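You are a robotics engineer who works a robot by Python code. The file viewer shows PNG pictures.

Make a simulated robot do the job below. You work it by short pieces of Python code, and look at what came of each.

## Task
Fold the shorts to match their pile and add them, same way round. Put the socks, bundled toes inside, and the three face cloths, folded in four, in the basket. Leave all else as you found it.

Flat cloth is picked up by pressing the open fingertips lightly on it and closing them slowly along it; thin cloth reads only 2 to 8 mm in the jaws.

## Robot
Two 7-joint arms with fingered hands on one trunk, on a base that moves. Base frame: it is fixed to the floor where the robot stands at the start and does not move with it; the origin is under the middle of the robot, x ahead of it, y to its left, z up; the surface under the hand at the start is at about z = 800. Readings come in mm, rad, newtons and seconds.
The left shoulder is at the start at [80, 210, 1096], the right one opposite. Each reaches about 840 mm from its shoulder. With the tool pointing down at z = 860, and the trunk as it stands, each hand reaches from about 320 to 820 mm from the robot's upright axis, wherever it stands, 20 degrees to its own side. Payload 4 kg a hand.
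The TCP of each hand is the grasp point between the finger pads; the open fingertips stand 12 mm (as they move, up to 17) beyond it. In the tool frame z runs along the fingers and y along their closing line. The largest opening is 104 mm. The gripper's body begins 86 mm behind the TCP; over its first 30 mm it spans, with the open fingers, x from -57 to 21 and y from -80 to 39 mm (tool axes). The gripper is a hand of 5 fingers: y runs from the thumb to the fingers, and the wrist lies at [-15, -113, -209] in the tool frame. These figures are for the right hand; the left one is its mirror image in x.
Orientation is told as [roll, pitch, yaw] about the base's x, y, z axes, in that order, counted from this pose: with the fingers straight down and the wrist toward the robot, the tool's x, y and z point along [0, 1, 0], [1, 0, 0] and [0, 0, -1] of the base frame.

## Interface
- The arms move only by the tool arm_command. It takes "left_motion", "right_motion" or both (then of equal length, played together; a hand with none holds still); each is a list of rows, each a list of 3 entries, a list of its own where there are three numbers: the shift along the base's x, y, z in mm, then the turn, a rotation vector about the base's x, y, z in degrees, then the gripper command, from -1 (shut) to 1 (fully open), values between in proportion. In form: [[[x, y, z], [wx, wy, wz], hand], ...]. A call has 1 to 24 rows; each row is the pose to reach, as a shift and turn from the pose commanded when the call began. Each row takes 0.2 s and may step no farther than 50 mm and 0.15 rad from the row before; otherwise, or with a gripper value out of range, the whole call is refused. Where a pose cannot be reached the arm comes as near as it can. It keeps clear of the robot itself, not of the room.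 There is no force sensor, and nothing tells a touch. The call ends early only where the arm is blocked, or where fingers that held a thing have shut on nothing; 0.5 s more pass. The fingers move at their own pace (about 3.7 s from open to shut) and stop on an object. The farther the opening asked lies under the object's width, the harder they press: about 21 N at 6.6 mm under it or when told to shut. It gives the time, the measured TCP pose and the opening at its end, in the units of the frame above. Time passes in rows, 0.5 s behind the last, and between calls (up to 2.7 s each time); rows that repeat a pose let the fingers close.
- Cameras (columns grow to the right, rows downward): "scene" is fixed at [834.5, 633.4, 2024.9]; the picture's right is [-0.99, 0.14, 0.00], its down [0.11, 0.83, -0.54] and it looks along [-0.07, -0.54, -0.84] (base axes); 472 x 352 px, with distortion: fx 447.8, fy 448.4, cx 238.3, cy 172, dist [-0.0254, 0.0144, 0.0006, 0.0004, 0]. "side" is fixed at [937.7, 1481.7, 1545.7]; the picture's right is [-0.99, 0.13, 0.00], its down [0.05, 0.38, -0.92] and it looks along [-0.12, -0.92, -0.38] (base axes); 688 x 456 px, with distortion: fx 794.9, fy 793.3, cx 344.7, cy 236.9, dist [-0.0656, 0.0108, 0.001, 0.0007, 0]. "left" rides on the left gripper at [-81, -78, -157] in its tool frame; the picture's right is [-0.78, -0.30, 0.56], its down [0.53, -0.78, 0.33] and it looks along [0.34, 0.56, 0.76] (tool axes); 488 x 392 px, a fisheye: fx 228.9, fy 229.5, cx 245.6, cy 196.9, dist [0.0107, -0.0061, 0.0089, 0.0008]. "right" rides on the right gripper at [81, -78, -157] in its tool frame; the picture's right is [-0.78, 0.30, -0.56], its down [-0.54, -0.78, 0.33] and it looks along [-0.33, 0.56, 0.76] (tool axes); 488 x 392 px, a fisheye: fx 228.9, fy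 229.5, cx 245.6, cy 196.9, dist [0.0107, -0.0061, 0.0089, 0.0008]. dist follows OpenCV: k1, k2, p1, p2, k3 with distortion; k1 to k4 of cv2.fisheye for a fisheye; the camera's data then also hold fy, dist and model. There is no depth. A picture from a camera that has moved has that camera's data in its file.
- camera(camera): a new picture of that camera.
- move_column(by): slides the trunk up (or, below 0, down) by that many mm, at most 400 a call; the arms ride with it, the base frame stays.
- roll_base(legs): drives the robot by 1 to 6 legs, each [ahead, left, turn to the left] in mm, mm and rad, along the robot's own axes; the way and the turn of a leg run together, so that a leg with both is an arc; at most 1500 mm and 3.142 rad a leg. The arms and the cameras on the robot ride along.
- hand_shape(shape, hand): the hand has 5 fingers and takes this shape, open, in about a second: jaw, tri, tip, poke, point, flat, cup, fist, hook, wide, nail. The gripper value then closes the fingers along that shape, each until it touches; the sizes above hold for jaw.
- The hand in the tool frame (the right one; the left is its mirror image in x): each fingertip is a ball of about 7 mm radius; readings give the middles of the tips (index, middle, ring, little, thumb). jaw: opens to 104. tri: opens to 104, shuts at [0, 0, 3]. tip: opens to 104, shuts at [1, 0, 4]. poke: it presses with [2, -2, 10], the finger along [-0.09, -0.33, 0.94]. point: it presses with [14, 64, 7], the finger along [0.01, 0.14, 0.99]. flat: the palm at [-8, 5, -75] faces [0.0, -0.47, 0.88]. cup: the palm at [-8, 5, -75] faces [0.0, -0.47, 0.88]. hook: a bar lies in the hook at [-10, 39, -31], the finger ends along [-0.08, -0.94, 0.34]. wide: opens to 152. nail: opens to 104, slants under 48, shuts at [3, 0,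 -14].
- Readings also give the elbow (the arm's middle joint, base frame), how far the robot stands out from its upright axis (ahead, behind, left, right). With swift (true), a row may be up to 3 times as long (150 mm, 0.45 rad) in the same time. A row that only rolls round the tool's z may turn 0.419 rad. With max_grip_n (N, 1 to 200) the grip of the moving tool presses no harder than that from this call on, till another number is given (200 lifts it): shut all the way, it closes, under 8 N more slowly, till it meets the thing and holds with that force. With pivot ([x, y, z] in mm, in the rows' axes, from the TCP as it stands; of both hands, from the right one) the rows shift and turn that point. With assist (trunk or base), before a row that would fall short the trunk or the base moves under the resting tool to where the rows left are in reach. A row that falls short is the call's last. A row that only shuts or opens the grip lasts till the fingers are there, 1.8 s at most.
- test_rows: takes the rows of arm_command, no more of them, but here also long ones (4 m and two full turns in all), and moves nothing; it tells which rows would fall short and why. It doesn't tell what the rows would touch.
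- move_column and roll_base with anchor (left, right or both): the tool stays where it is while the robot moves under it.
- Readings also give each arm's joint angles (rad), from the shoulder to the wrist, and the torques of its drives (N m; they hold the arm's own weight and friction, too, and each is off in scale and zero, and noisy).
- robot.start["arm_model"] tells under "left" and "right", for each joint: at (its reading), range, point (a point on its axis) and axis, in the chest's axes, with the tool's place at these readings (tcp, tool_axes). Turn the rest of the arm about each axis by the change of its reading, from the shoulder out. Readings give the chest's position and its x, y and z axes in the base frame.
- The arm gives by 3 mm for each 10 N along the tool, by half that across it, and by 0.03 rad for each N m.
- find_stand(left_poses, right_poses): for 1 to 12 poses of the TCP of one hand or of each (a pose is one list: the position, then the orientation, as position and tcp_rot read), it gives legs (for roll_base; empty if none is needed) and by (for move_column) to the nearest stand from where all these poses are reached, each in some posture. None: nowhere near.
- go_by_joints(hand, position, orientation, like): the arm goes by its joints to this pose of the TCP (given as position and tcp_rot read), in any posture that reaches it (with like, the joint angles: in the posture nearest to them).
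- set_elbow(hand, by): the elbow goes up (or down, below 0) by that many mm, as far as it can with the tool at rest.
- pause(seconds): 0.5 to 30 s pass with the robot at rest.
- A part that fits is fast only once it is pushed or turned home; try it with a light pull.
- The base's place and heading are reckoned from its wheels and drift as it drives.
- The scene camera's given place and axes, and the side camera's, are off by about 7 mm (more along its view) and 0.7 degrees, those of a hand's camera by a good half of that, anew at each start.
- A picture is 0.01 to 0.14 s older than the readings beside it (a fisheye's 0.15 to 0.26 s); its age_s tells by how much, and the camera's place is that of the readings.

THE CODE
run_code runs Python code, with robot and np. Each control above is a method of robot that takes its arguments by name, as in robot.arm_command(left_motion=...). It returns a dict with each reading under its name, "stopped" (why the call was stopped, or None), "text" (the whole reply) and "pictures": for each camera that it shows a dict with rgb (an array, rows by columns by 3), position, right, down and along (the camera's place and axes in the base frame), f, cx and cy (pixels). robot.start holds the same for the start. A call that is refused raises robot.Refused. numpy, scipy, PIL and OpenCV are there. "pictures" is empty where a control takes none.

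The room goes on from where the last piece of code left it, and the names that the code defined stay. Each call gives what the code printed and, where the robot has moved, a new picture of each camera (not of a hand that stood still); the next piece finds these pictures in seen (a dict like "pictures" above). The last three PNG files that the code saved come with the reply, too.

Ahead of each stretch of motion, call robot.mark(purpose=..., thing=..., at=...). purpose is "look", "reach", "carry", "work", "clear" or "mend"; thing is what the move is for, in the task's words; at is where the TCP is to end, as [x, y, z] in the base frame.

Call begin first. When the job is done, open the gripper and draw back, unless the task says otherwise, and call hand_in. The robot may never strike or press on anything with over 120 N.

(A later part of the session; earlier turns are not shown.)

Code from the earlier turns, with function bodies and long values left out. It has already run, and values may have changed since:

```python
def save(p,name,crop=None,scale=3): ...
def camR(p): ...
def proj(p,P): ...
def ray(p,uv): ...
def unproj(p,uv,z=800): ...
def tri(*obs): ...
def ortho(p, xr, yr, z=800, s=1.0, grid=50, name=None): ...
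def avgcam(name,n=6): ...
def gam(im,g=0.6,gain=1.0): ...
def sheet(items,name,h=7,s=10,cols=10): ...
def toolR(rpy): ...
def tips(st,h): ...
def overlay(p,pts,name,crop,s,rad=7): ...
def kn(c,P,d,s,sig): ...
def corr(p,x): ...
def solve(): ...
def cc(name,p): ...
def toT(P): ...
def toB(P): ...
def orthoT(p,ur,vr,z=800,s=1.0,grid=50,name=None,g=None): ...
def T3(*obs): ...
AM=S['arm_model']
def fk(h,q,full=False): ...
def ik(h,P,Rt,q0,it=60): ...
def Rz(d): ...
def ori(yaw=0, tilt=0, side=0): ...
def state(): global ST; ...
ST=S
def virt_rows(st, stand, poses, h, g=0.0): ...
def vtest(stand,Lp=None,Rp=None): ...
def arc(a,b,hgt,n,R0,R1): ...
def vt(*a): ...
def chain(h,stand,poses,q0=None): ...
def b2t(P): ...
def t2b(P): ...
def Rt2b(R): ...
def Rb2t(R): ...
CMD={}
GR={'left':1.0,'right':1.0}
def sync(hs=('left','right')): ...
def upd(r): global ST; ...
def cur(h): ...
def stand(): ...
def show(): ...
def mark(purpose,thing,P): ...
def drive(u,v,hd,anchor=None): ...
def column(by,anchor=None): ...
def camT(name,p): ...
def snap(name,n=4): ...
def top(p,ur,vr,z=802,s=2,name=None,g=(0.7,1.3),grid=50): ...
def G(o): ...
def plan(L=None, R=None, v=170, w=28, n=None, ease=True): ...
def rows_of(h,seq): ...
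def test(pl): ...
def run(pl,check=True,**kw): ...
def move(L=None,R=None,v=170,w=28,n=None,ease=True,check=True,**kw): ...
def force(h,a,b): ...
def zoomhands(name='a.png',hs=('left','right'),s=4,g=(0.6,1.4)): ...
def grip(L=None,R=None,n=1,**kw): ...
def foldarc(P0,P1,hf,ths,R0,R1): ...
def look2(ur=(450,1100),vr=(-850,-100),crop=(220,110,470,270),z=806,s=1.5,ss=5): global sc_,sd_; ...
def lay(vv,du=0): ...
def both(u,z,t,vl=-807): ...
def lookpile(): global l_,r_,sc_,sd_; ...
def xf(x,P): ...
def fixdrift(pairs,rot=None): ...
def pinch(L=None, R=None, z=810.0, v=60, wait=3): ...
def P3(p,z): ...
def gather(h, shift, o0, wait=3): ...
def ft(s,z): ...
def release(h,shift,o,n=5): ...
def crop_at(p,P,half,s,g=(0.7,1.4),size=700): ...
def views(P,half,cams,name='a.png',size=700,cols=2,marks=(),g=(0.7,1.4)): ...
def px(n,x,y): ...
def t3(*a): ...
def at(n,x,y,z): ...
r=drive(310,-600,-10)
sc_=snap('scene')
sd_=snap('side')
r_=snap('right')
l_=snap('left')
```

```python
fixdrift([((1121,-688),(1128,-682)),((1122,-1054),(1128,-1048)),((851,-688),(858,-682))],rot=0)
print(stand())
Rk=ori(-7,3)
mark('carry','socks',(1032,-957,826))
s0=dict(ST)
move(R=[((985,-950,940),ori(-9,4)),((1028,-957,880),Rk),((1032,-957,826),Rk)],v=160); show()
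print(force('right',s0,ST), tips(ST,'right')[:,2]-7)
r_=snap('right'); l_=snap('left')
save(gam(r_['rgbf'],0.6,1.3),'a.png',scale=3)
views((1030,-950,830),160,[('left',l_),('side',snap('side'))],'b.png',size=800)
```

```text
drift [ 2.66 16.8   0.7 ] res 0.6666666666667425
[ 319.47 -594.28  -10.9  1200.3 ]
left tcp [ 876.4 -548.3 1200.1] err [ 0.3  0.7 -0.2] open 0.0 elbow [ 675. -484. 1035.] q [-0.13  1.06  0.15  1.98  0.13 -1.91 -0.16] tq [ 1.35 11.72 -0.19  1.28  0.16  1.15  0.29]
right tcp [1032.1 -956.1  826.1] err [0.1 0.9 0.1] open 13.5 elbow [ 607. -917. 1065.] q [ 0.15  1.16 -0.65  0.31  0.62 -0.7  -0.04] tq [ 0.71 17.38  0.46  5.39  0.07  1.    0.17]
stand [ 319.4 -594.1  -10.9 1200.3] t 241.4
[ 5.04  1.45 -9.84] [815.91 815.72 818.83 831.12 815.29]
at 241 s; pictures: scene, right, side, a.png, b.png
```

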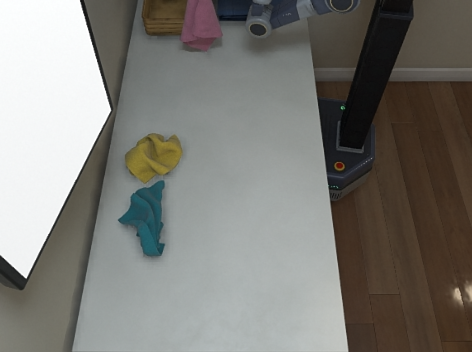

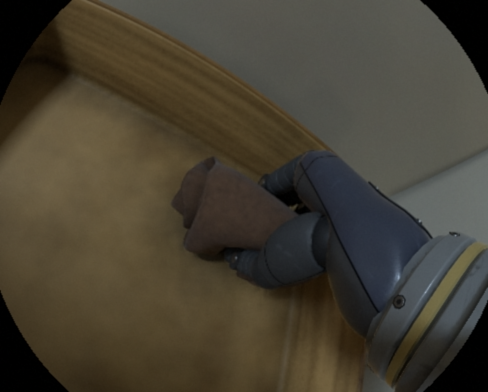

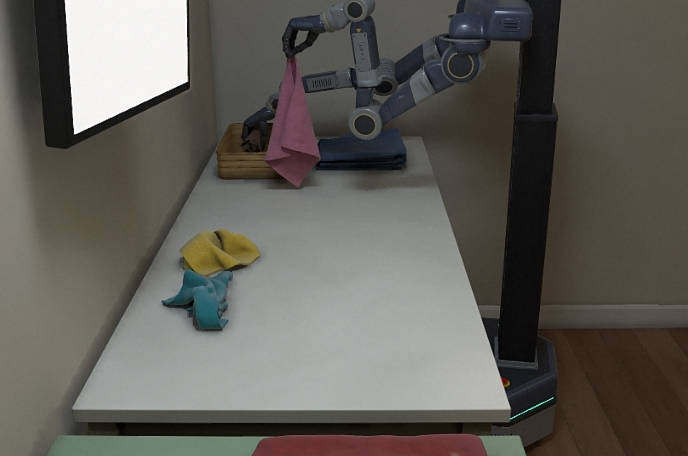

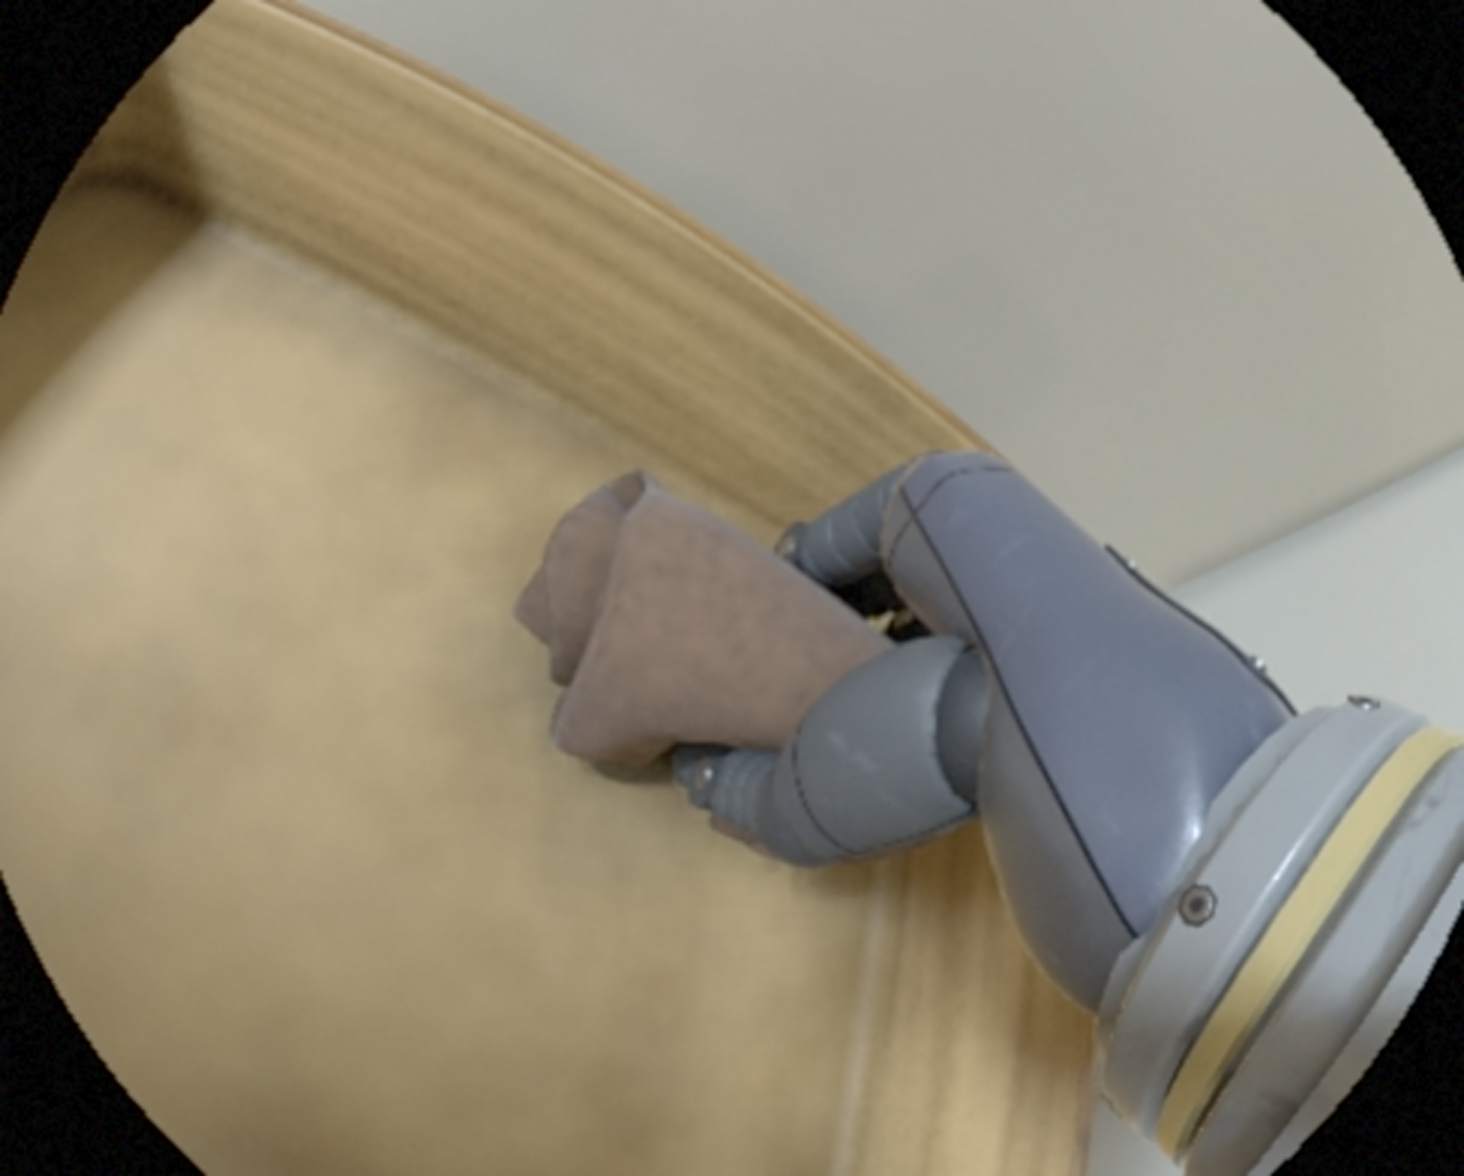

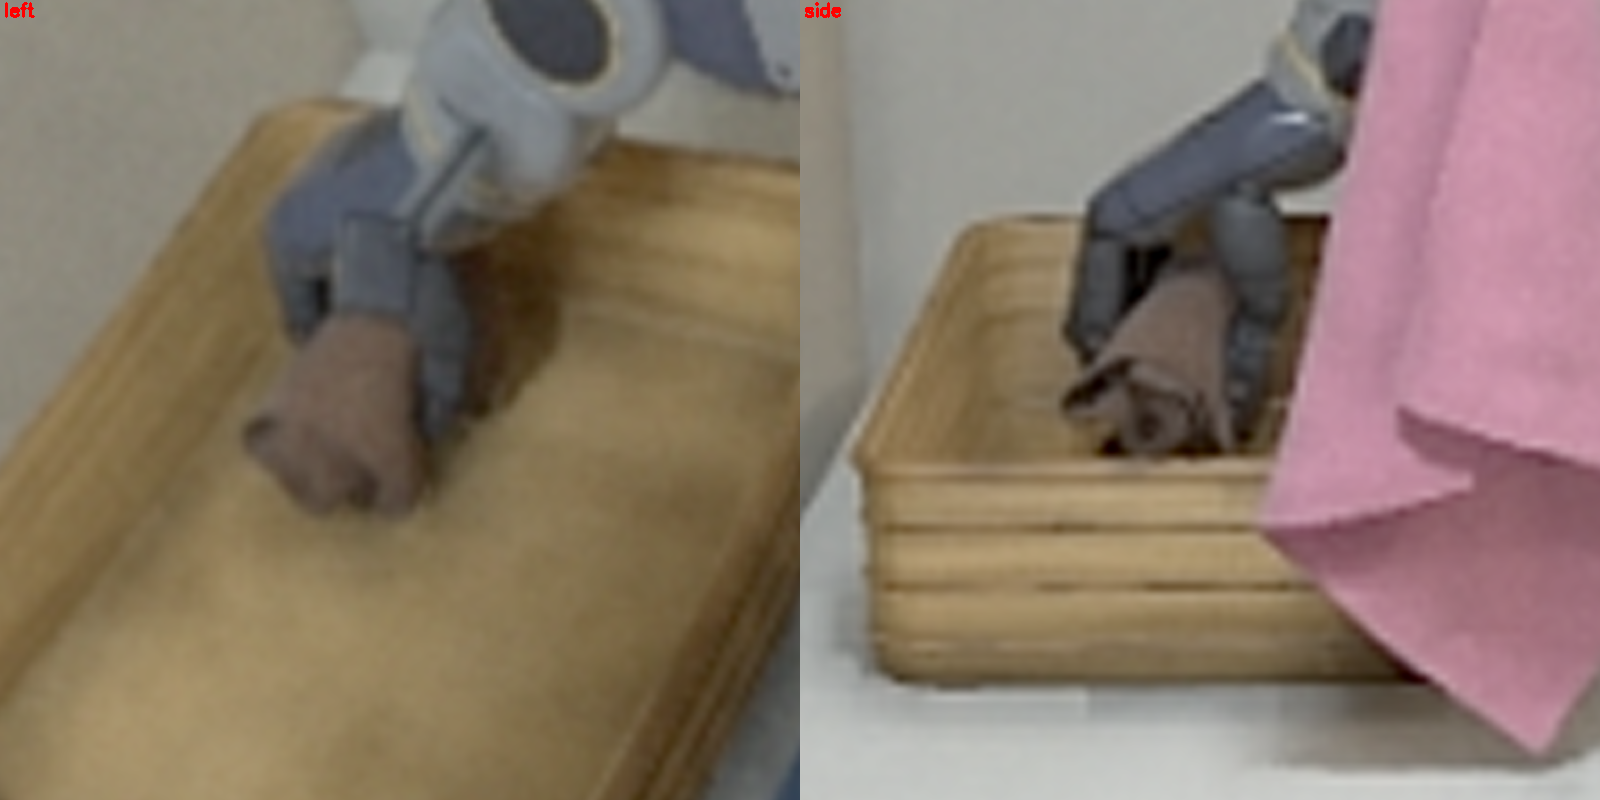

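```python
for st in [(290,-400,0,1200),(280,-420,0,1200)]:
  for Lp in [(760,-330,1220),(700,-300,1220),(720,-400,1230)]:
    for yaw,tilt in [(-100,25),(-110,10),(-90,35)]:
        print(st,Lp,yaw,tilt,vt(st,[((800,-250,1210),ori(-50,28)),(Lp,ori(yaw,tilt))],None)[:150])
st=(290,-400,0,1200)
for A in [(803,-358,975),(743,-328,975),(763,-428,985)]:
    for o in [(15,0,75),(15,15,60),(0,10,80),(-10,10,70)]:
        print(A,o,vt(st,None,[((800,-600,1000),ori(0,10,30)),(np.array(A)+[0,-80,10],ori(*o)),(A,ori(*o))])[:150])
print(np.array(AM['left']['range']))
```

```text
(290, -400, 0, 1200) (760, -330, 1220) -100 25 every row is in reach
(290, -400, 0, 1200) (760, -330, 1220) -110 10 every row is in reach
(290, -400, 0, 1200) (760, -330, 1220) -90 35 every row is in reach
(290, -400, 0, 1200) (700, -300, 1220) -100 25 every row is in reach
(290, -400, 0, 1200) (700, -300, 1220) -110 10 every row is in reach
(290, -400, 0, 1200) (700, -300, 1220) -90 35 every row is in reach
(290, -400, 0, 1200) (720, -400, 1230) -100 25 every row is in reach
(290, -400, 0, 1200) (720, -400, 1230) -110 10 every row is in reach
(290, -400, 0, 1200) (720, -400, 1230) -90 35 every row is in reach
(280, -420, 0, 1200) (760, -330, 1220) -100 25 every row is in reach
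(280, -420, 0, 1200) (760, -330, 1220) -110 10 every row is in reach
(280, -420, 0, 1200) (760, -330, 1220) -90 35 every row is in reach
(280, -420, 0, 1200) (700, -300, 1220) -100 25 every row is in reach
(280, -420, 0, 1200) (700, -300, 1220) -110 10 every row is in reach
(280, -420, 0, 1200) (700, -300, 1220) -90 35 every row is in reach
(280, -420, 0, 1200) (720, -400, 1230) -100 25 every row is in reach
(280, -420, 0, 1200) (720, -400, 1230) -110 10 every row is in reach
(280, -420, 0, 1200) (720, -400, 1230) -90 35 every row is in reach
(803, -358, 975) (15, 0, 75) every row is in reach
(803, -358, 975) (15, 15, 60) every row is in reach
(803, -358, 975) (0, 10, 80) every row is in reach
(803, -358, 975) (-10, 10, 70) every row is in reach
(743, -328, 975) (15, 0, 75) every row is in reach
(743, -328, 975) (15, 15, 60) every row is in reach
(743, -328, 975) (0, 10, 80) every row is in reach
(743, -328, 975) (-10, 10, 70) every row is in reach
(763, -428, 985) (15, 0, 75) every row is in reach
(763, -428, 985) (15, 15, 60) every row is in reach
(763, -428, 985) (0, 10, 80) every row is in reach
(763, -428, 985) (-10, 10, 70) every row is in reach
[[-1.87  1.87]
 [-1.15  2.16]
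 [-2.57  2.57]
 [ 0.03  2.57]
 [-2.86  2.86]
 [-2.01  2.01]
 [-3.    3.  ]]
at 241 s; pictures: scene, side
```

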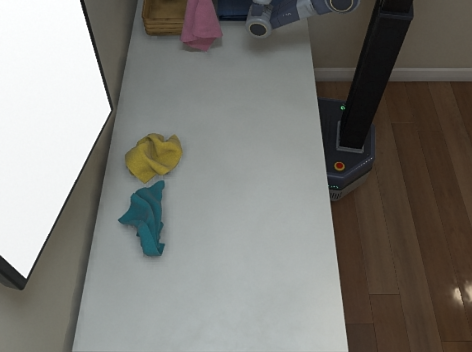

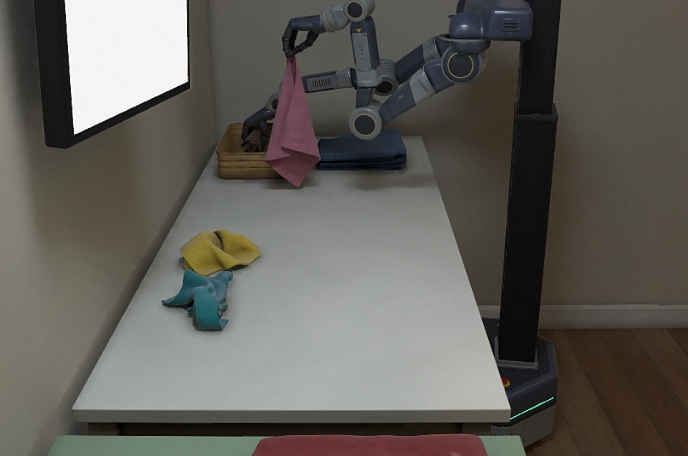

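```python
mark('clear','socks',(985,-930,960))
P,Rm=cur('right')
seq=[(P+np.array([-4*i/11,0,0]),Rm,G(84)) for i in range(1,12)]
old=CMD['right'];og=GR['right']
CMD['right']=(t2b(seq[-1][0]),Rt2b(Rm)); GR['right']=G(84)
up=plan(R=[((1024,-955,885),Rm,84),((985,-930,960),ori(-7,6),70)],v=130)['right']
CMD['right']=old; GR['right']=og
run({'right':seq+up}); show()
r_=snap('right'); l_=snap('left'); sd_=snap('side')
views((1030,-950,825),130,[('left',l_),('side',sd_),('right',r_)],'b.png',size=660,cols=3,g=(0.6,1.5))
```

```text
left tcp [ 876.5 -548.4 1200.1] err [ 0.4  0.6 -0.2] open 0.0 elbow [ 675. -483. 1035.] q [-0.13  1.06  0.15  1.97  0.13 -1.91 -0.16] tq [ 1.35 11.78 -0.39  1.21  0.17  1.21  0.29]
right tcp [ 983.9 -929.7  960.2] err [-1.1  0.3  0.2] open 71.3 elbow [ 569. -965. 1047.] q [ 0.38  1.08 -0.74  1.04  0.52 -1.17  0.22] tq [-0.17 15.43  2.95  4.63  0.    1.06  0.05]
stand [ 319.4 -594.1  -10.9 1200.3] t 246.1
at 246 s; pictures: scene, right, side, b.png
```

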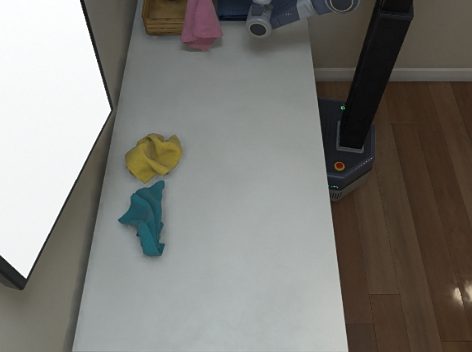

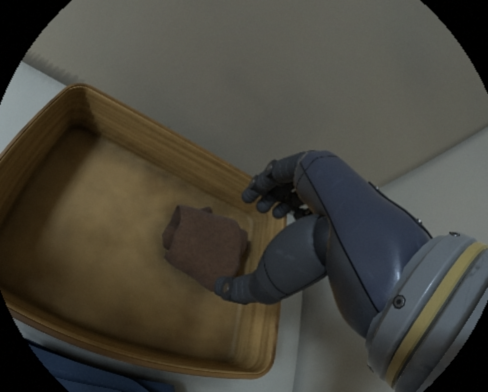

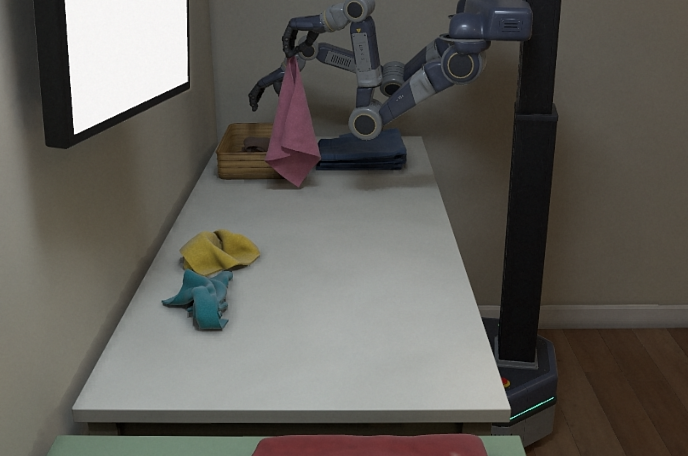

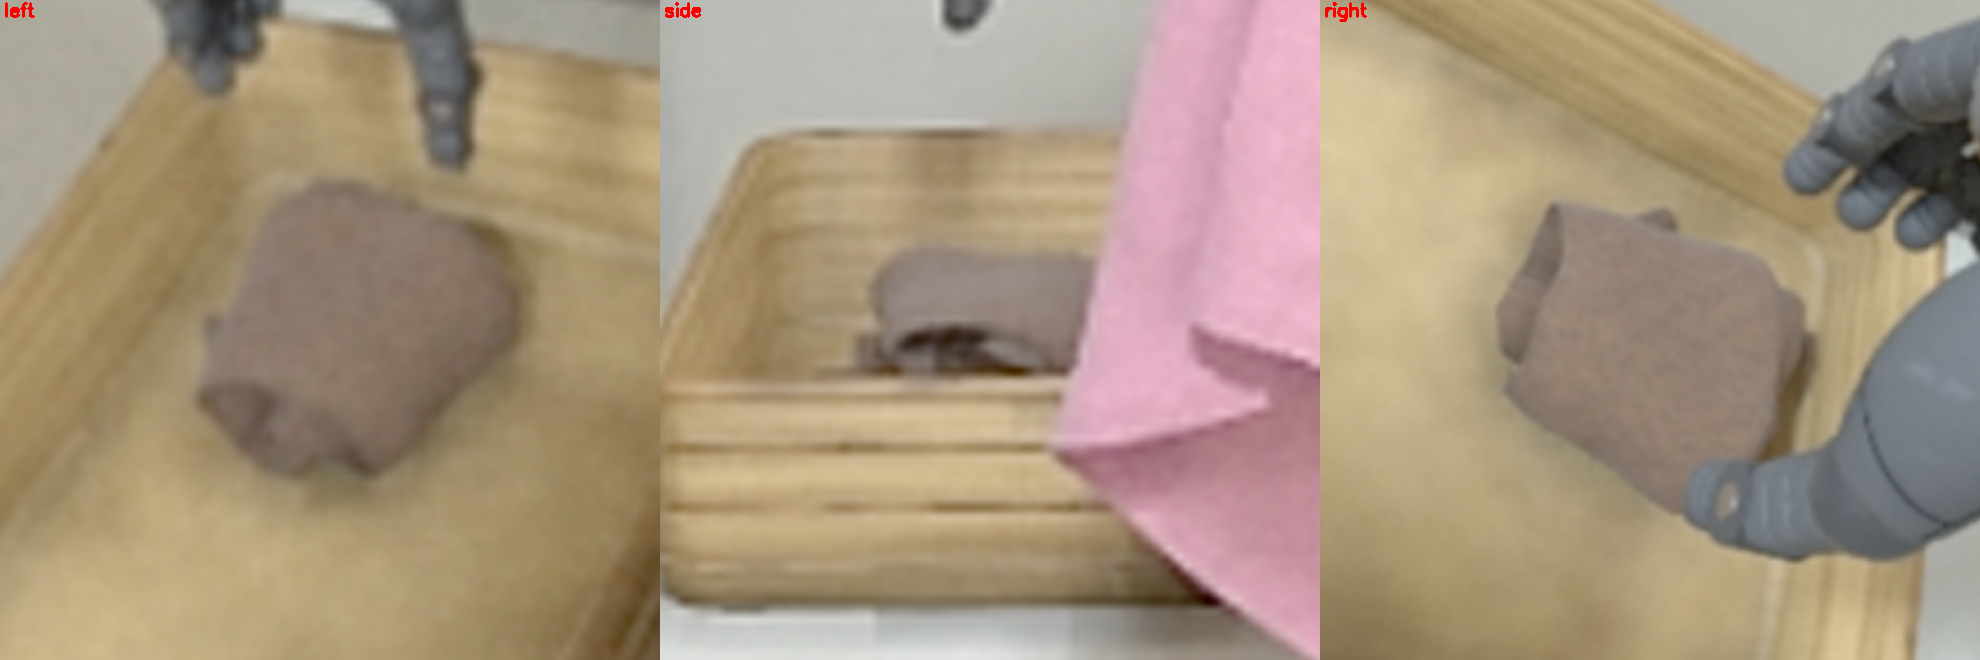

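```python
top(r_,(820,1160),(-1090,-640),z=830,s=2,name='a.png')
look2(ur=(880,1180),vr=(-260,300),crop=(150,215,280,345),z=806,s=3,ss=8)
top(r_,(820,1160),(-1090,-640),z=830,s=2,name='c.png')
for st in [(290,-400,0,1200),(310,-400,0,1200),(310,-380,0,1200)]:
    print(st)
    for Lp,o in [((990,0,810),(30,5)),((1000,10,810),(60,5)),((975,-175,810),(40,5)),((1000,-170,810),(90,5)),((640,-275,815),(0,40))]:
        print('  L',Lp,o,vt(st,[(Lp,ori(*o))],None)[:130])
    for Rp,o in [((1060,-790,950),(-10,10)),((1040,-790,830),(-10,10)),((950,-790,820),(0,15)),((640,-525,815),(0,40)),((700,-520,810),(90,5)),((700,-280,810),(90,5))]:
        print('  R',Rp,o,vt(st,None,[(Rp,ori(*o))])[:130])
```

```text
(290, -400, 0, 1200)
  L (990, 0, 810) (30, 5) every row is in reach
  L (1000, 10, 810) (60, 5) every row is in reach
  L (975, -175, 810) (40, 5) every row is in reach
  L (1000, -170, 810) (90, 5) left hand would fall short: row 1 (row 1: joint 4 at its end (1 is at the shoulder); short by 43.0 mm and 0.175 rad; no clear post
  L (640, -275, 815) (0, 40) every row is in reach
  R (1060, -790, 950) (-10, 10) every row is in reach
  R (1040, -790, 830) (-10, 10) every row is in reach
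  R (950, -790, 820) (0, 15) every row is in reach
  R (640, -525, 815) (0, 40) every row is in reach
  R (700, -520, 810) (90, 5) every row is in reach
  R (700, -280, 810) (90, 5) every row is in reach
(310, -400, 0, 1200)
  L (990, 0, 810) (30, 5) every row is in reach
  L (1000, 10, 810) (60, 5) every row is in reach
  L (975, -175, 810) (40, 5) every row is in reach
  L (1000, -170, 810) (90, 5) left hand would fall short: row 1 (row 1: joint 4 at its end (1 is at the shoulder); short by 28.0 mm and 0.122 rad; no clear post
  L (640, -275, 815) (0, 40) every row is in reach
  R (1060, -790, 950) (-10, 10) every row is in reach
  R (1040, -790, 830) (-10, 10) every row is in reach
  R (950, -790, 820) (0, 15) every row is in reach
  R (640, -525, 815) (0, 40) every row is in reach
  R (700, -520, 810) (90, 5) every row is in reach
  R (700, -280, 810) (90, 5) every row is in reach
(310, -380, 0, 1200)
  L (990, 0, 810) (30, 5) every row is in reach
  L (1000, 10, 810) (60, 5) every row is in reach
  L (975, -175, 810) (40, 5) every row is in reach
  L (1000, -170, 810) (90, 5) left hand would fall short: row 1 (row 1: joint 4 at its end (1 is at the shoulder); short by 31.0 mm and 0.14 rad; no clear postu
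  L (640, -275, 815) (0, 40) every row is in reach
  R (1060, -790, 950) (-10, 10) every row is in reach
  R (1040, -790, 830) (-10, 10) every row is in reach
  R (950, -790, 820) (0, 15) every row is in reach
  R (640, -525, 815) (0, 40) every row is in reach
  R (700, -520, 810) (90, 5) every row is in reach
  R (700, -280, 810) (90, 5) every row is in reach
at 246 s; pictures: scene, side, a.png, b.png, c.png
```

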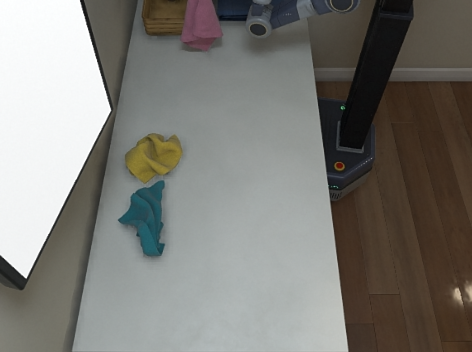

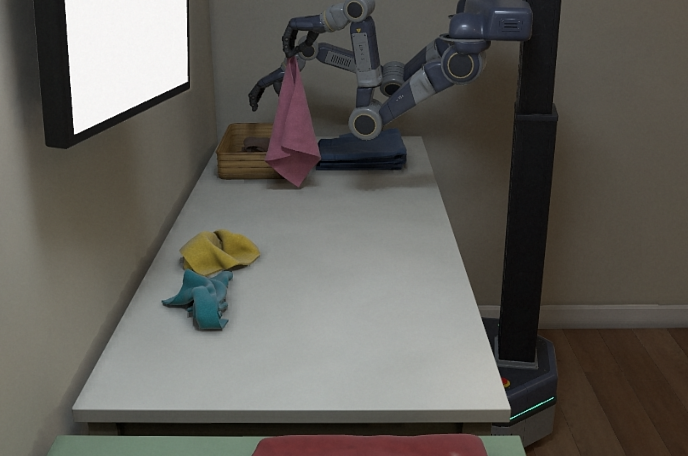

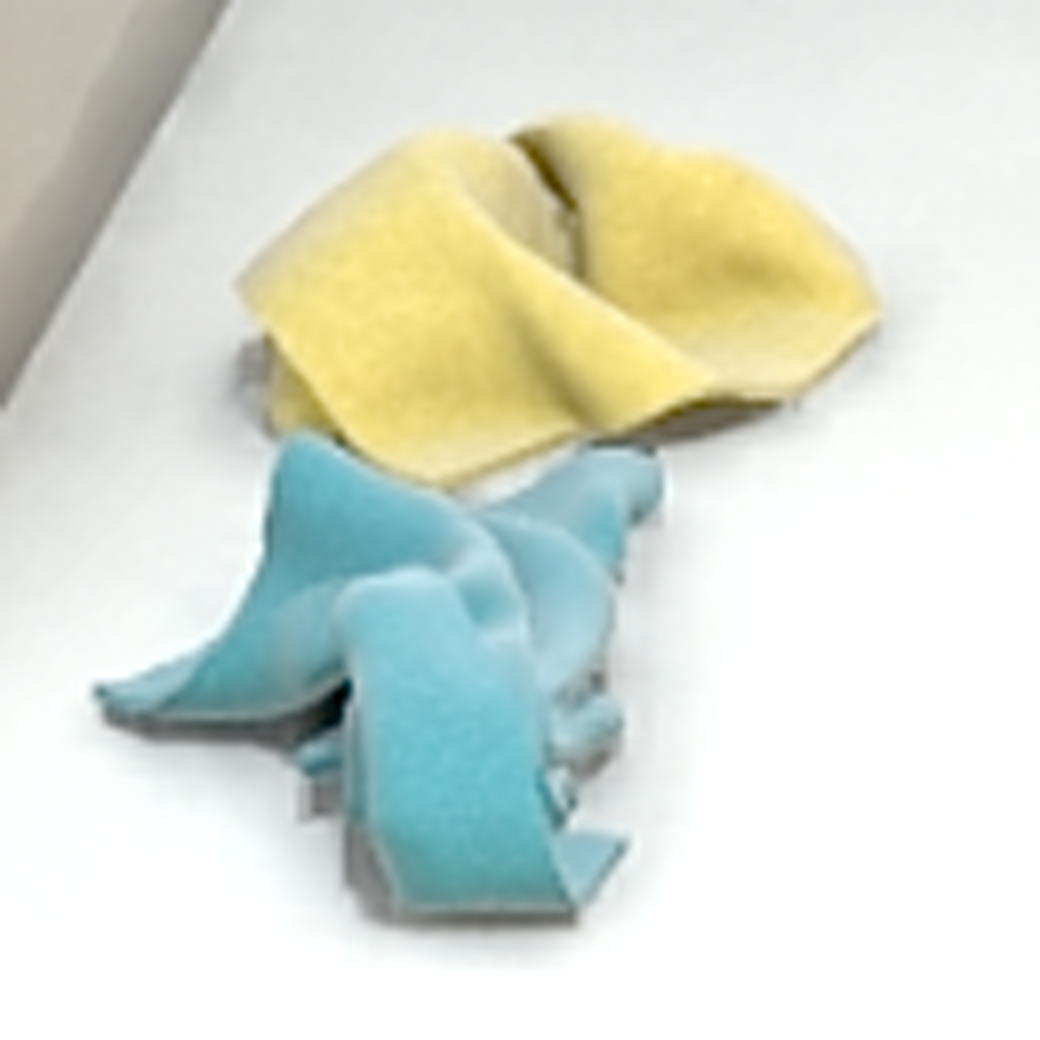

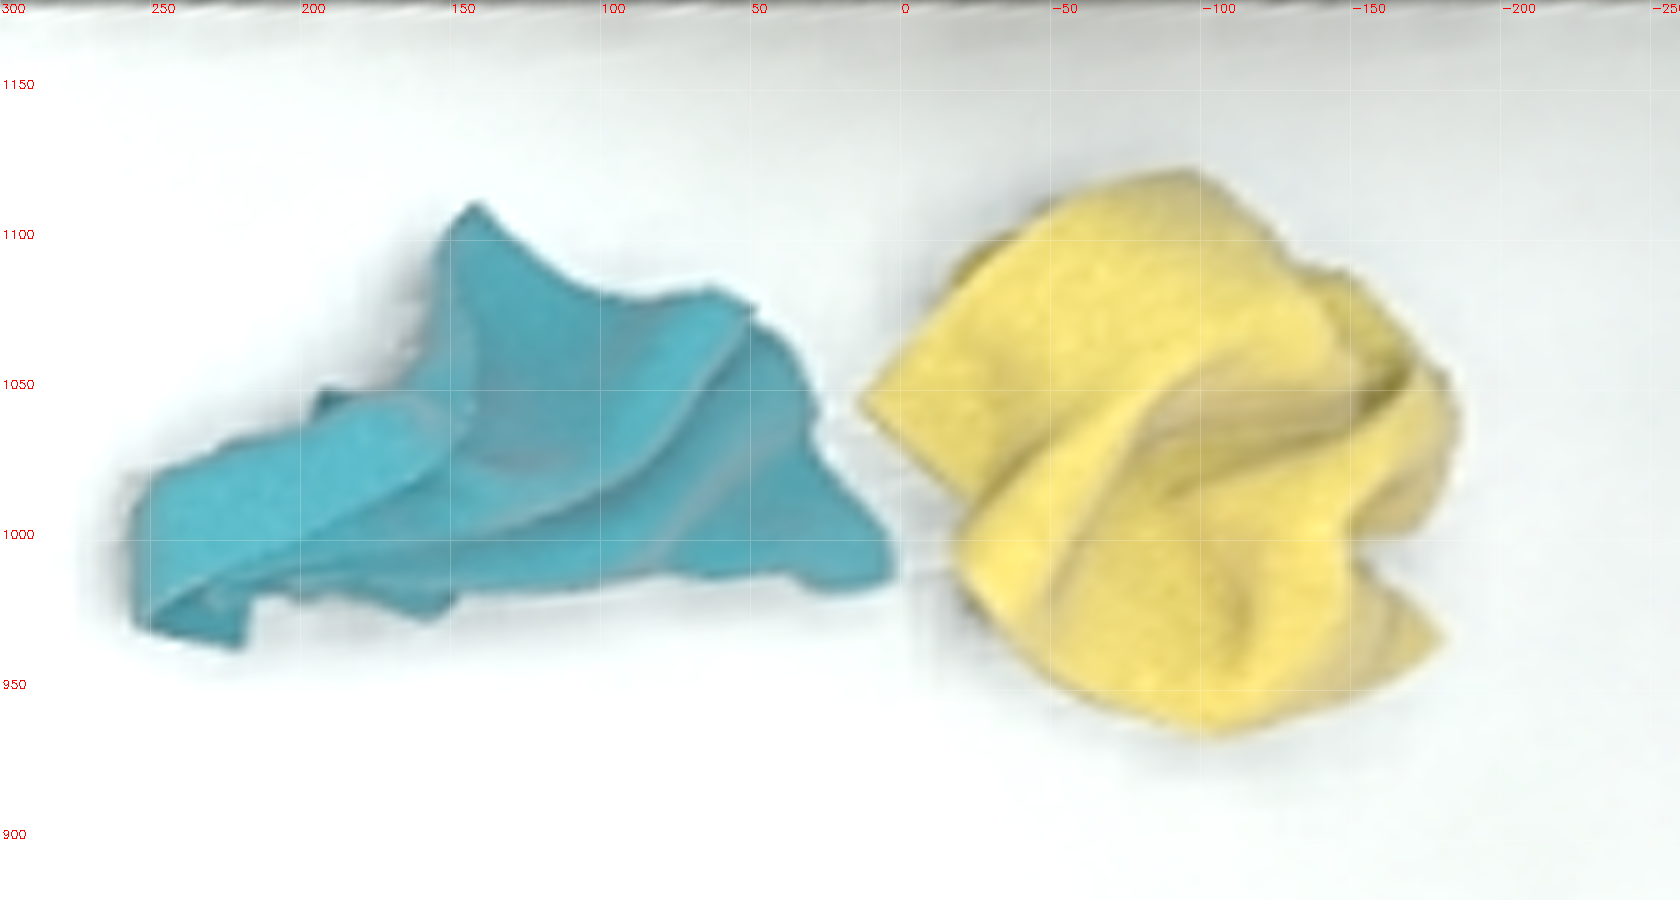

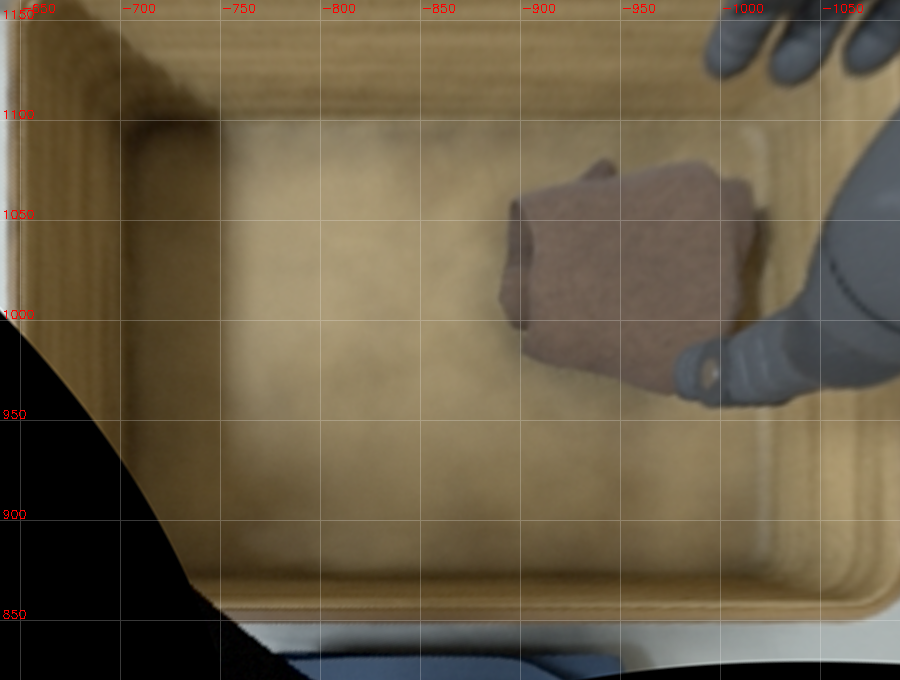

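```python
mark('carry','pink face cloth',(838,-250,1200))
r=drive(295,-400,0); print(r['stopped']); show()
sc_=snap('scene'); sd_=snap('side'); r_=snap('right'); l_=snap('left')
top(l_,(880,1180),(-260,300),z=806,s=2.5,name='a.png')
top(r_,(450,1180),(-1000,-200),z=800,s=1.5,name='b.png')
top(l_,(800,1180),(-1120,-620),z=883,s=2,name='c.png')
```

```text
None
left tcp [ 833.5 -255.4 1200.1] err [0. 0. 0.] open 0.0 elbow [ 624. -230. 1035.] q [-0.13  1.06  0.15  1.97  0.13 -1.91 -0.16] tq [ 1.29 11.73 -0.64  1.11  0.17  1.29  0.31]
right tcp [1011.1 -609.   960.5] err [0. 0. 0.] open 71.6 elbow [ 611. -724. 1047.] q [ 0.38  1.08 -0.74  1.04  0.52 -1.17  0.22] tq [ 0.15 15.08  2.83  4.41 -0.14  1.1   0.08]
stand [ 296.4 -408.8   -0.  1200.3] t 248.4
at 257 s; pictures: scene, right, left, side, a.png, b.png, c.png
```

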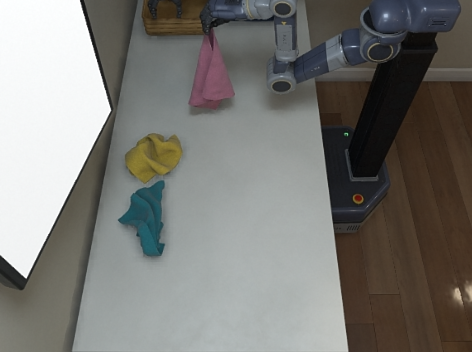

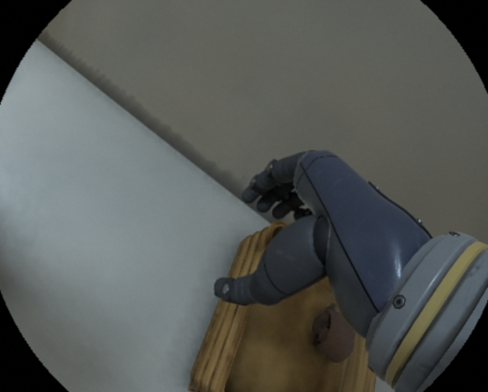

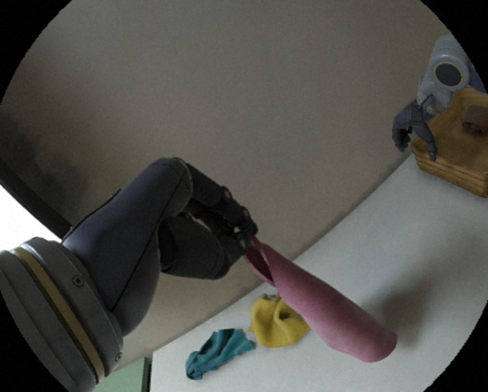

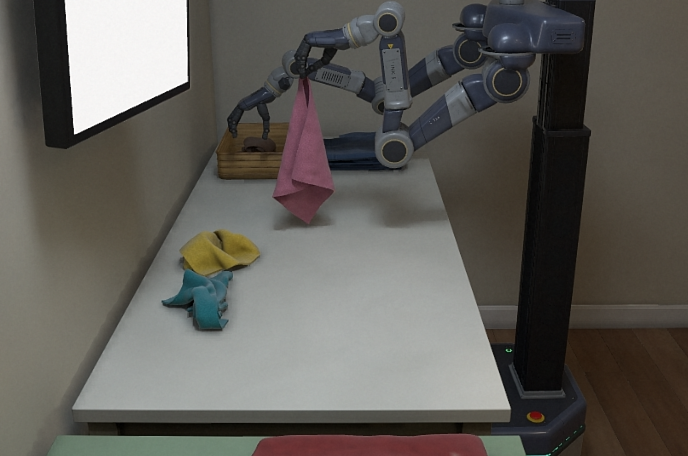

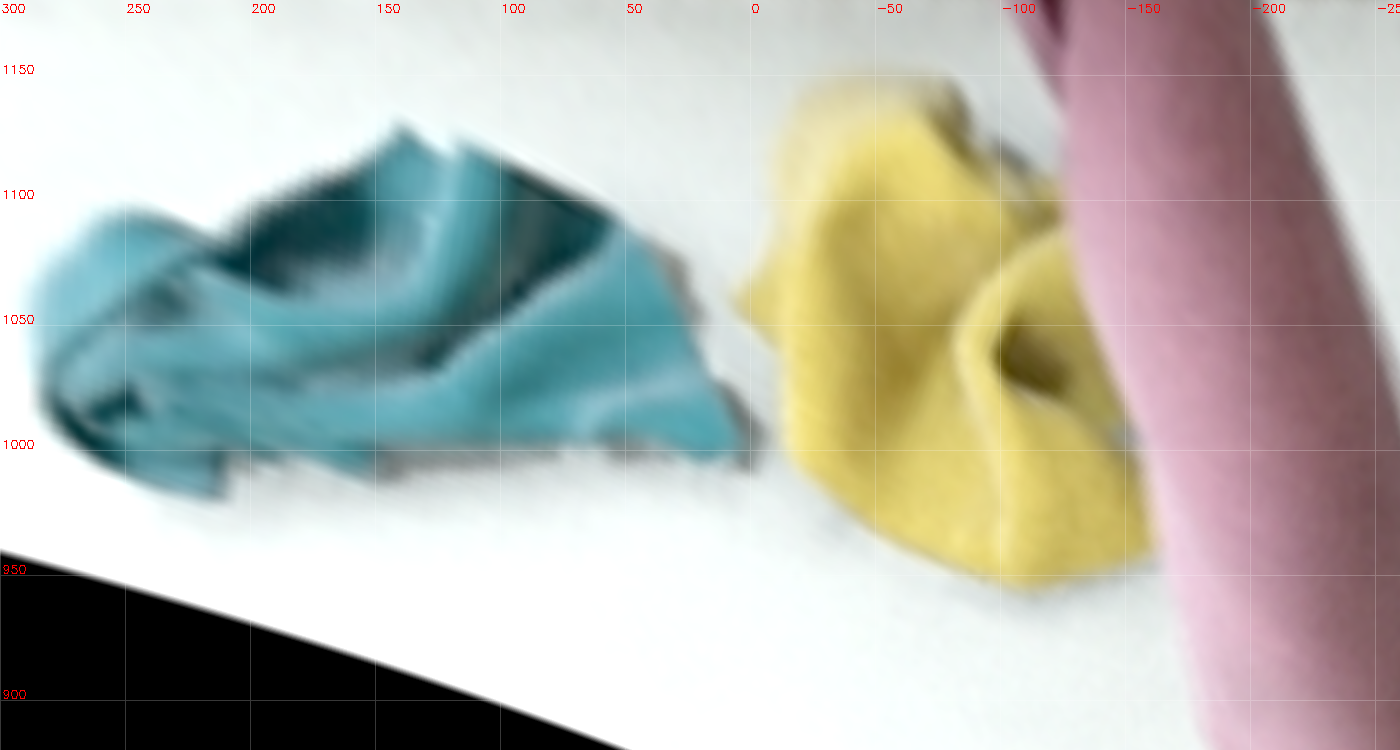

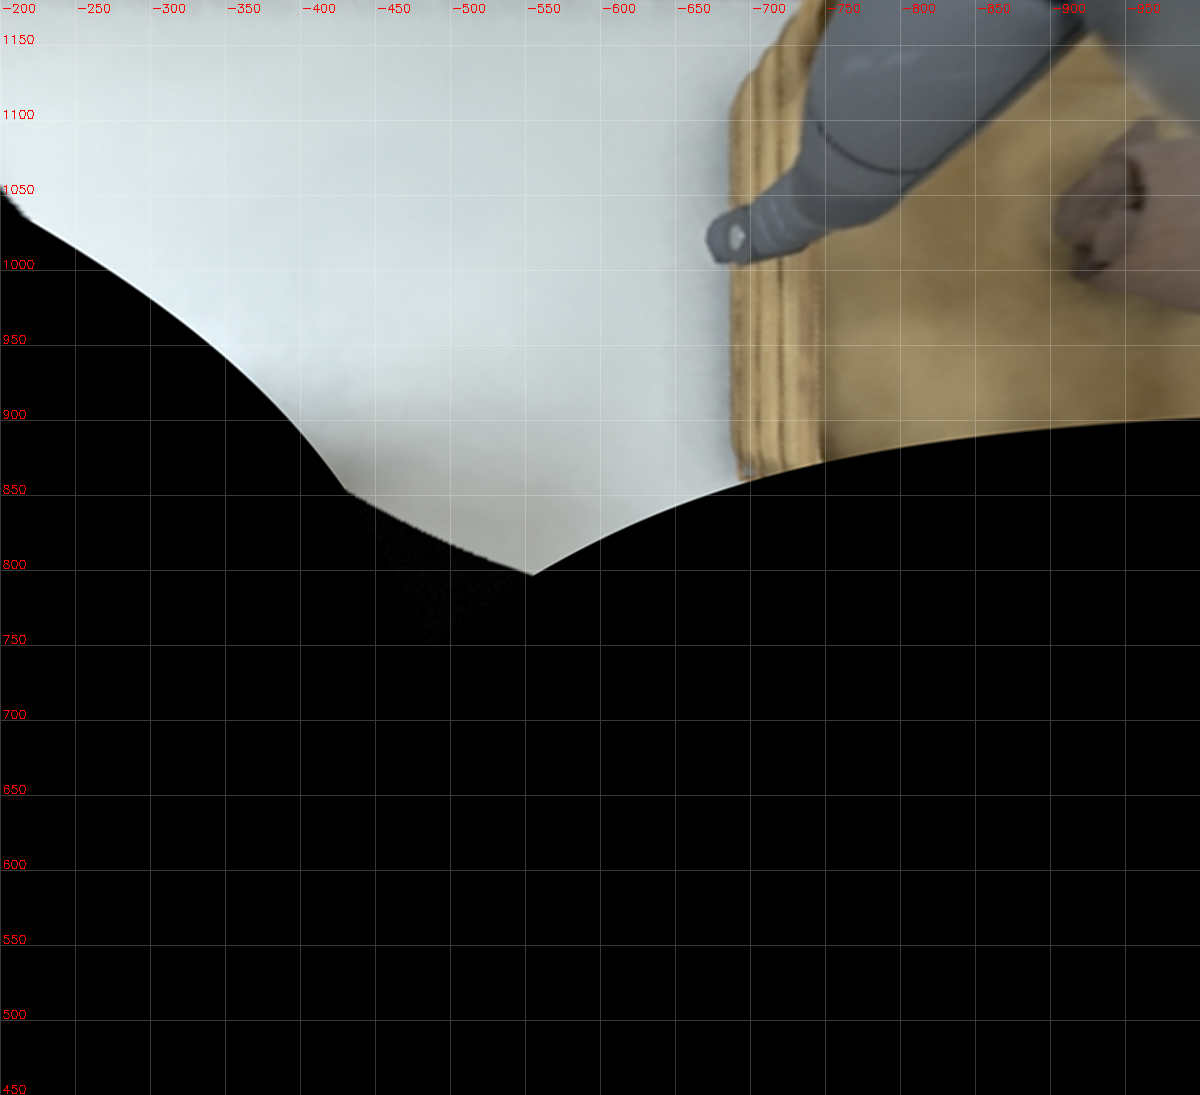

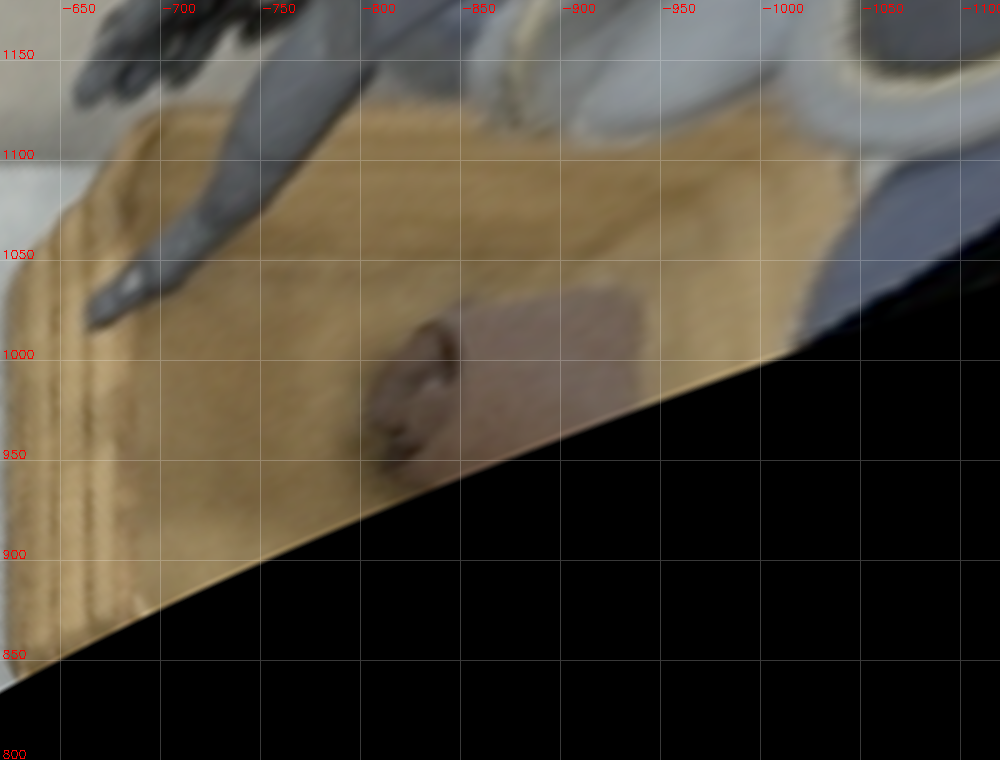

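```python
sc_=snap('scene'); sd_=snap('side'); l_=snap('left')
def tipsT(h): return [b2t(p) for p in tips(ST,h)]
ims=[]
views((833,-255,1200),70,[('side',sd_),('scene',sc_)],'a.png',size=700,marks=tipsT('left'))
views((1011,-609,960),90,[('side',sd_),('scene',sc_)],'c.png',size=700,marks=tipsT('right'))
views((833,-255,1000),200,[('side',sd_),('scene',sc_)],'b.png',size=950)
```

```text
at 259 s; pictures: a.png, c.png, b.png
```

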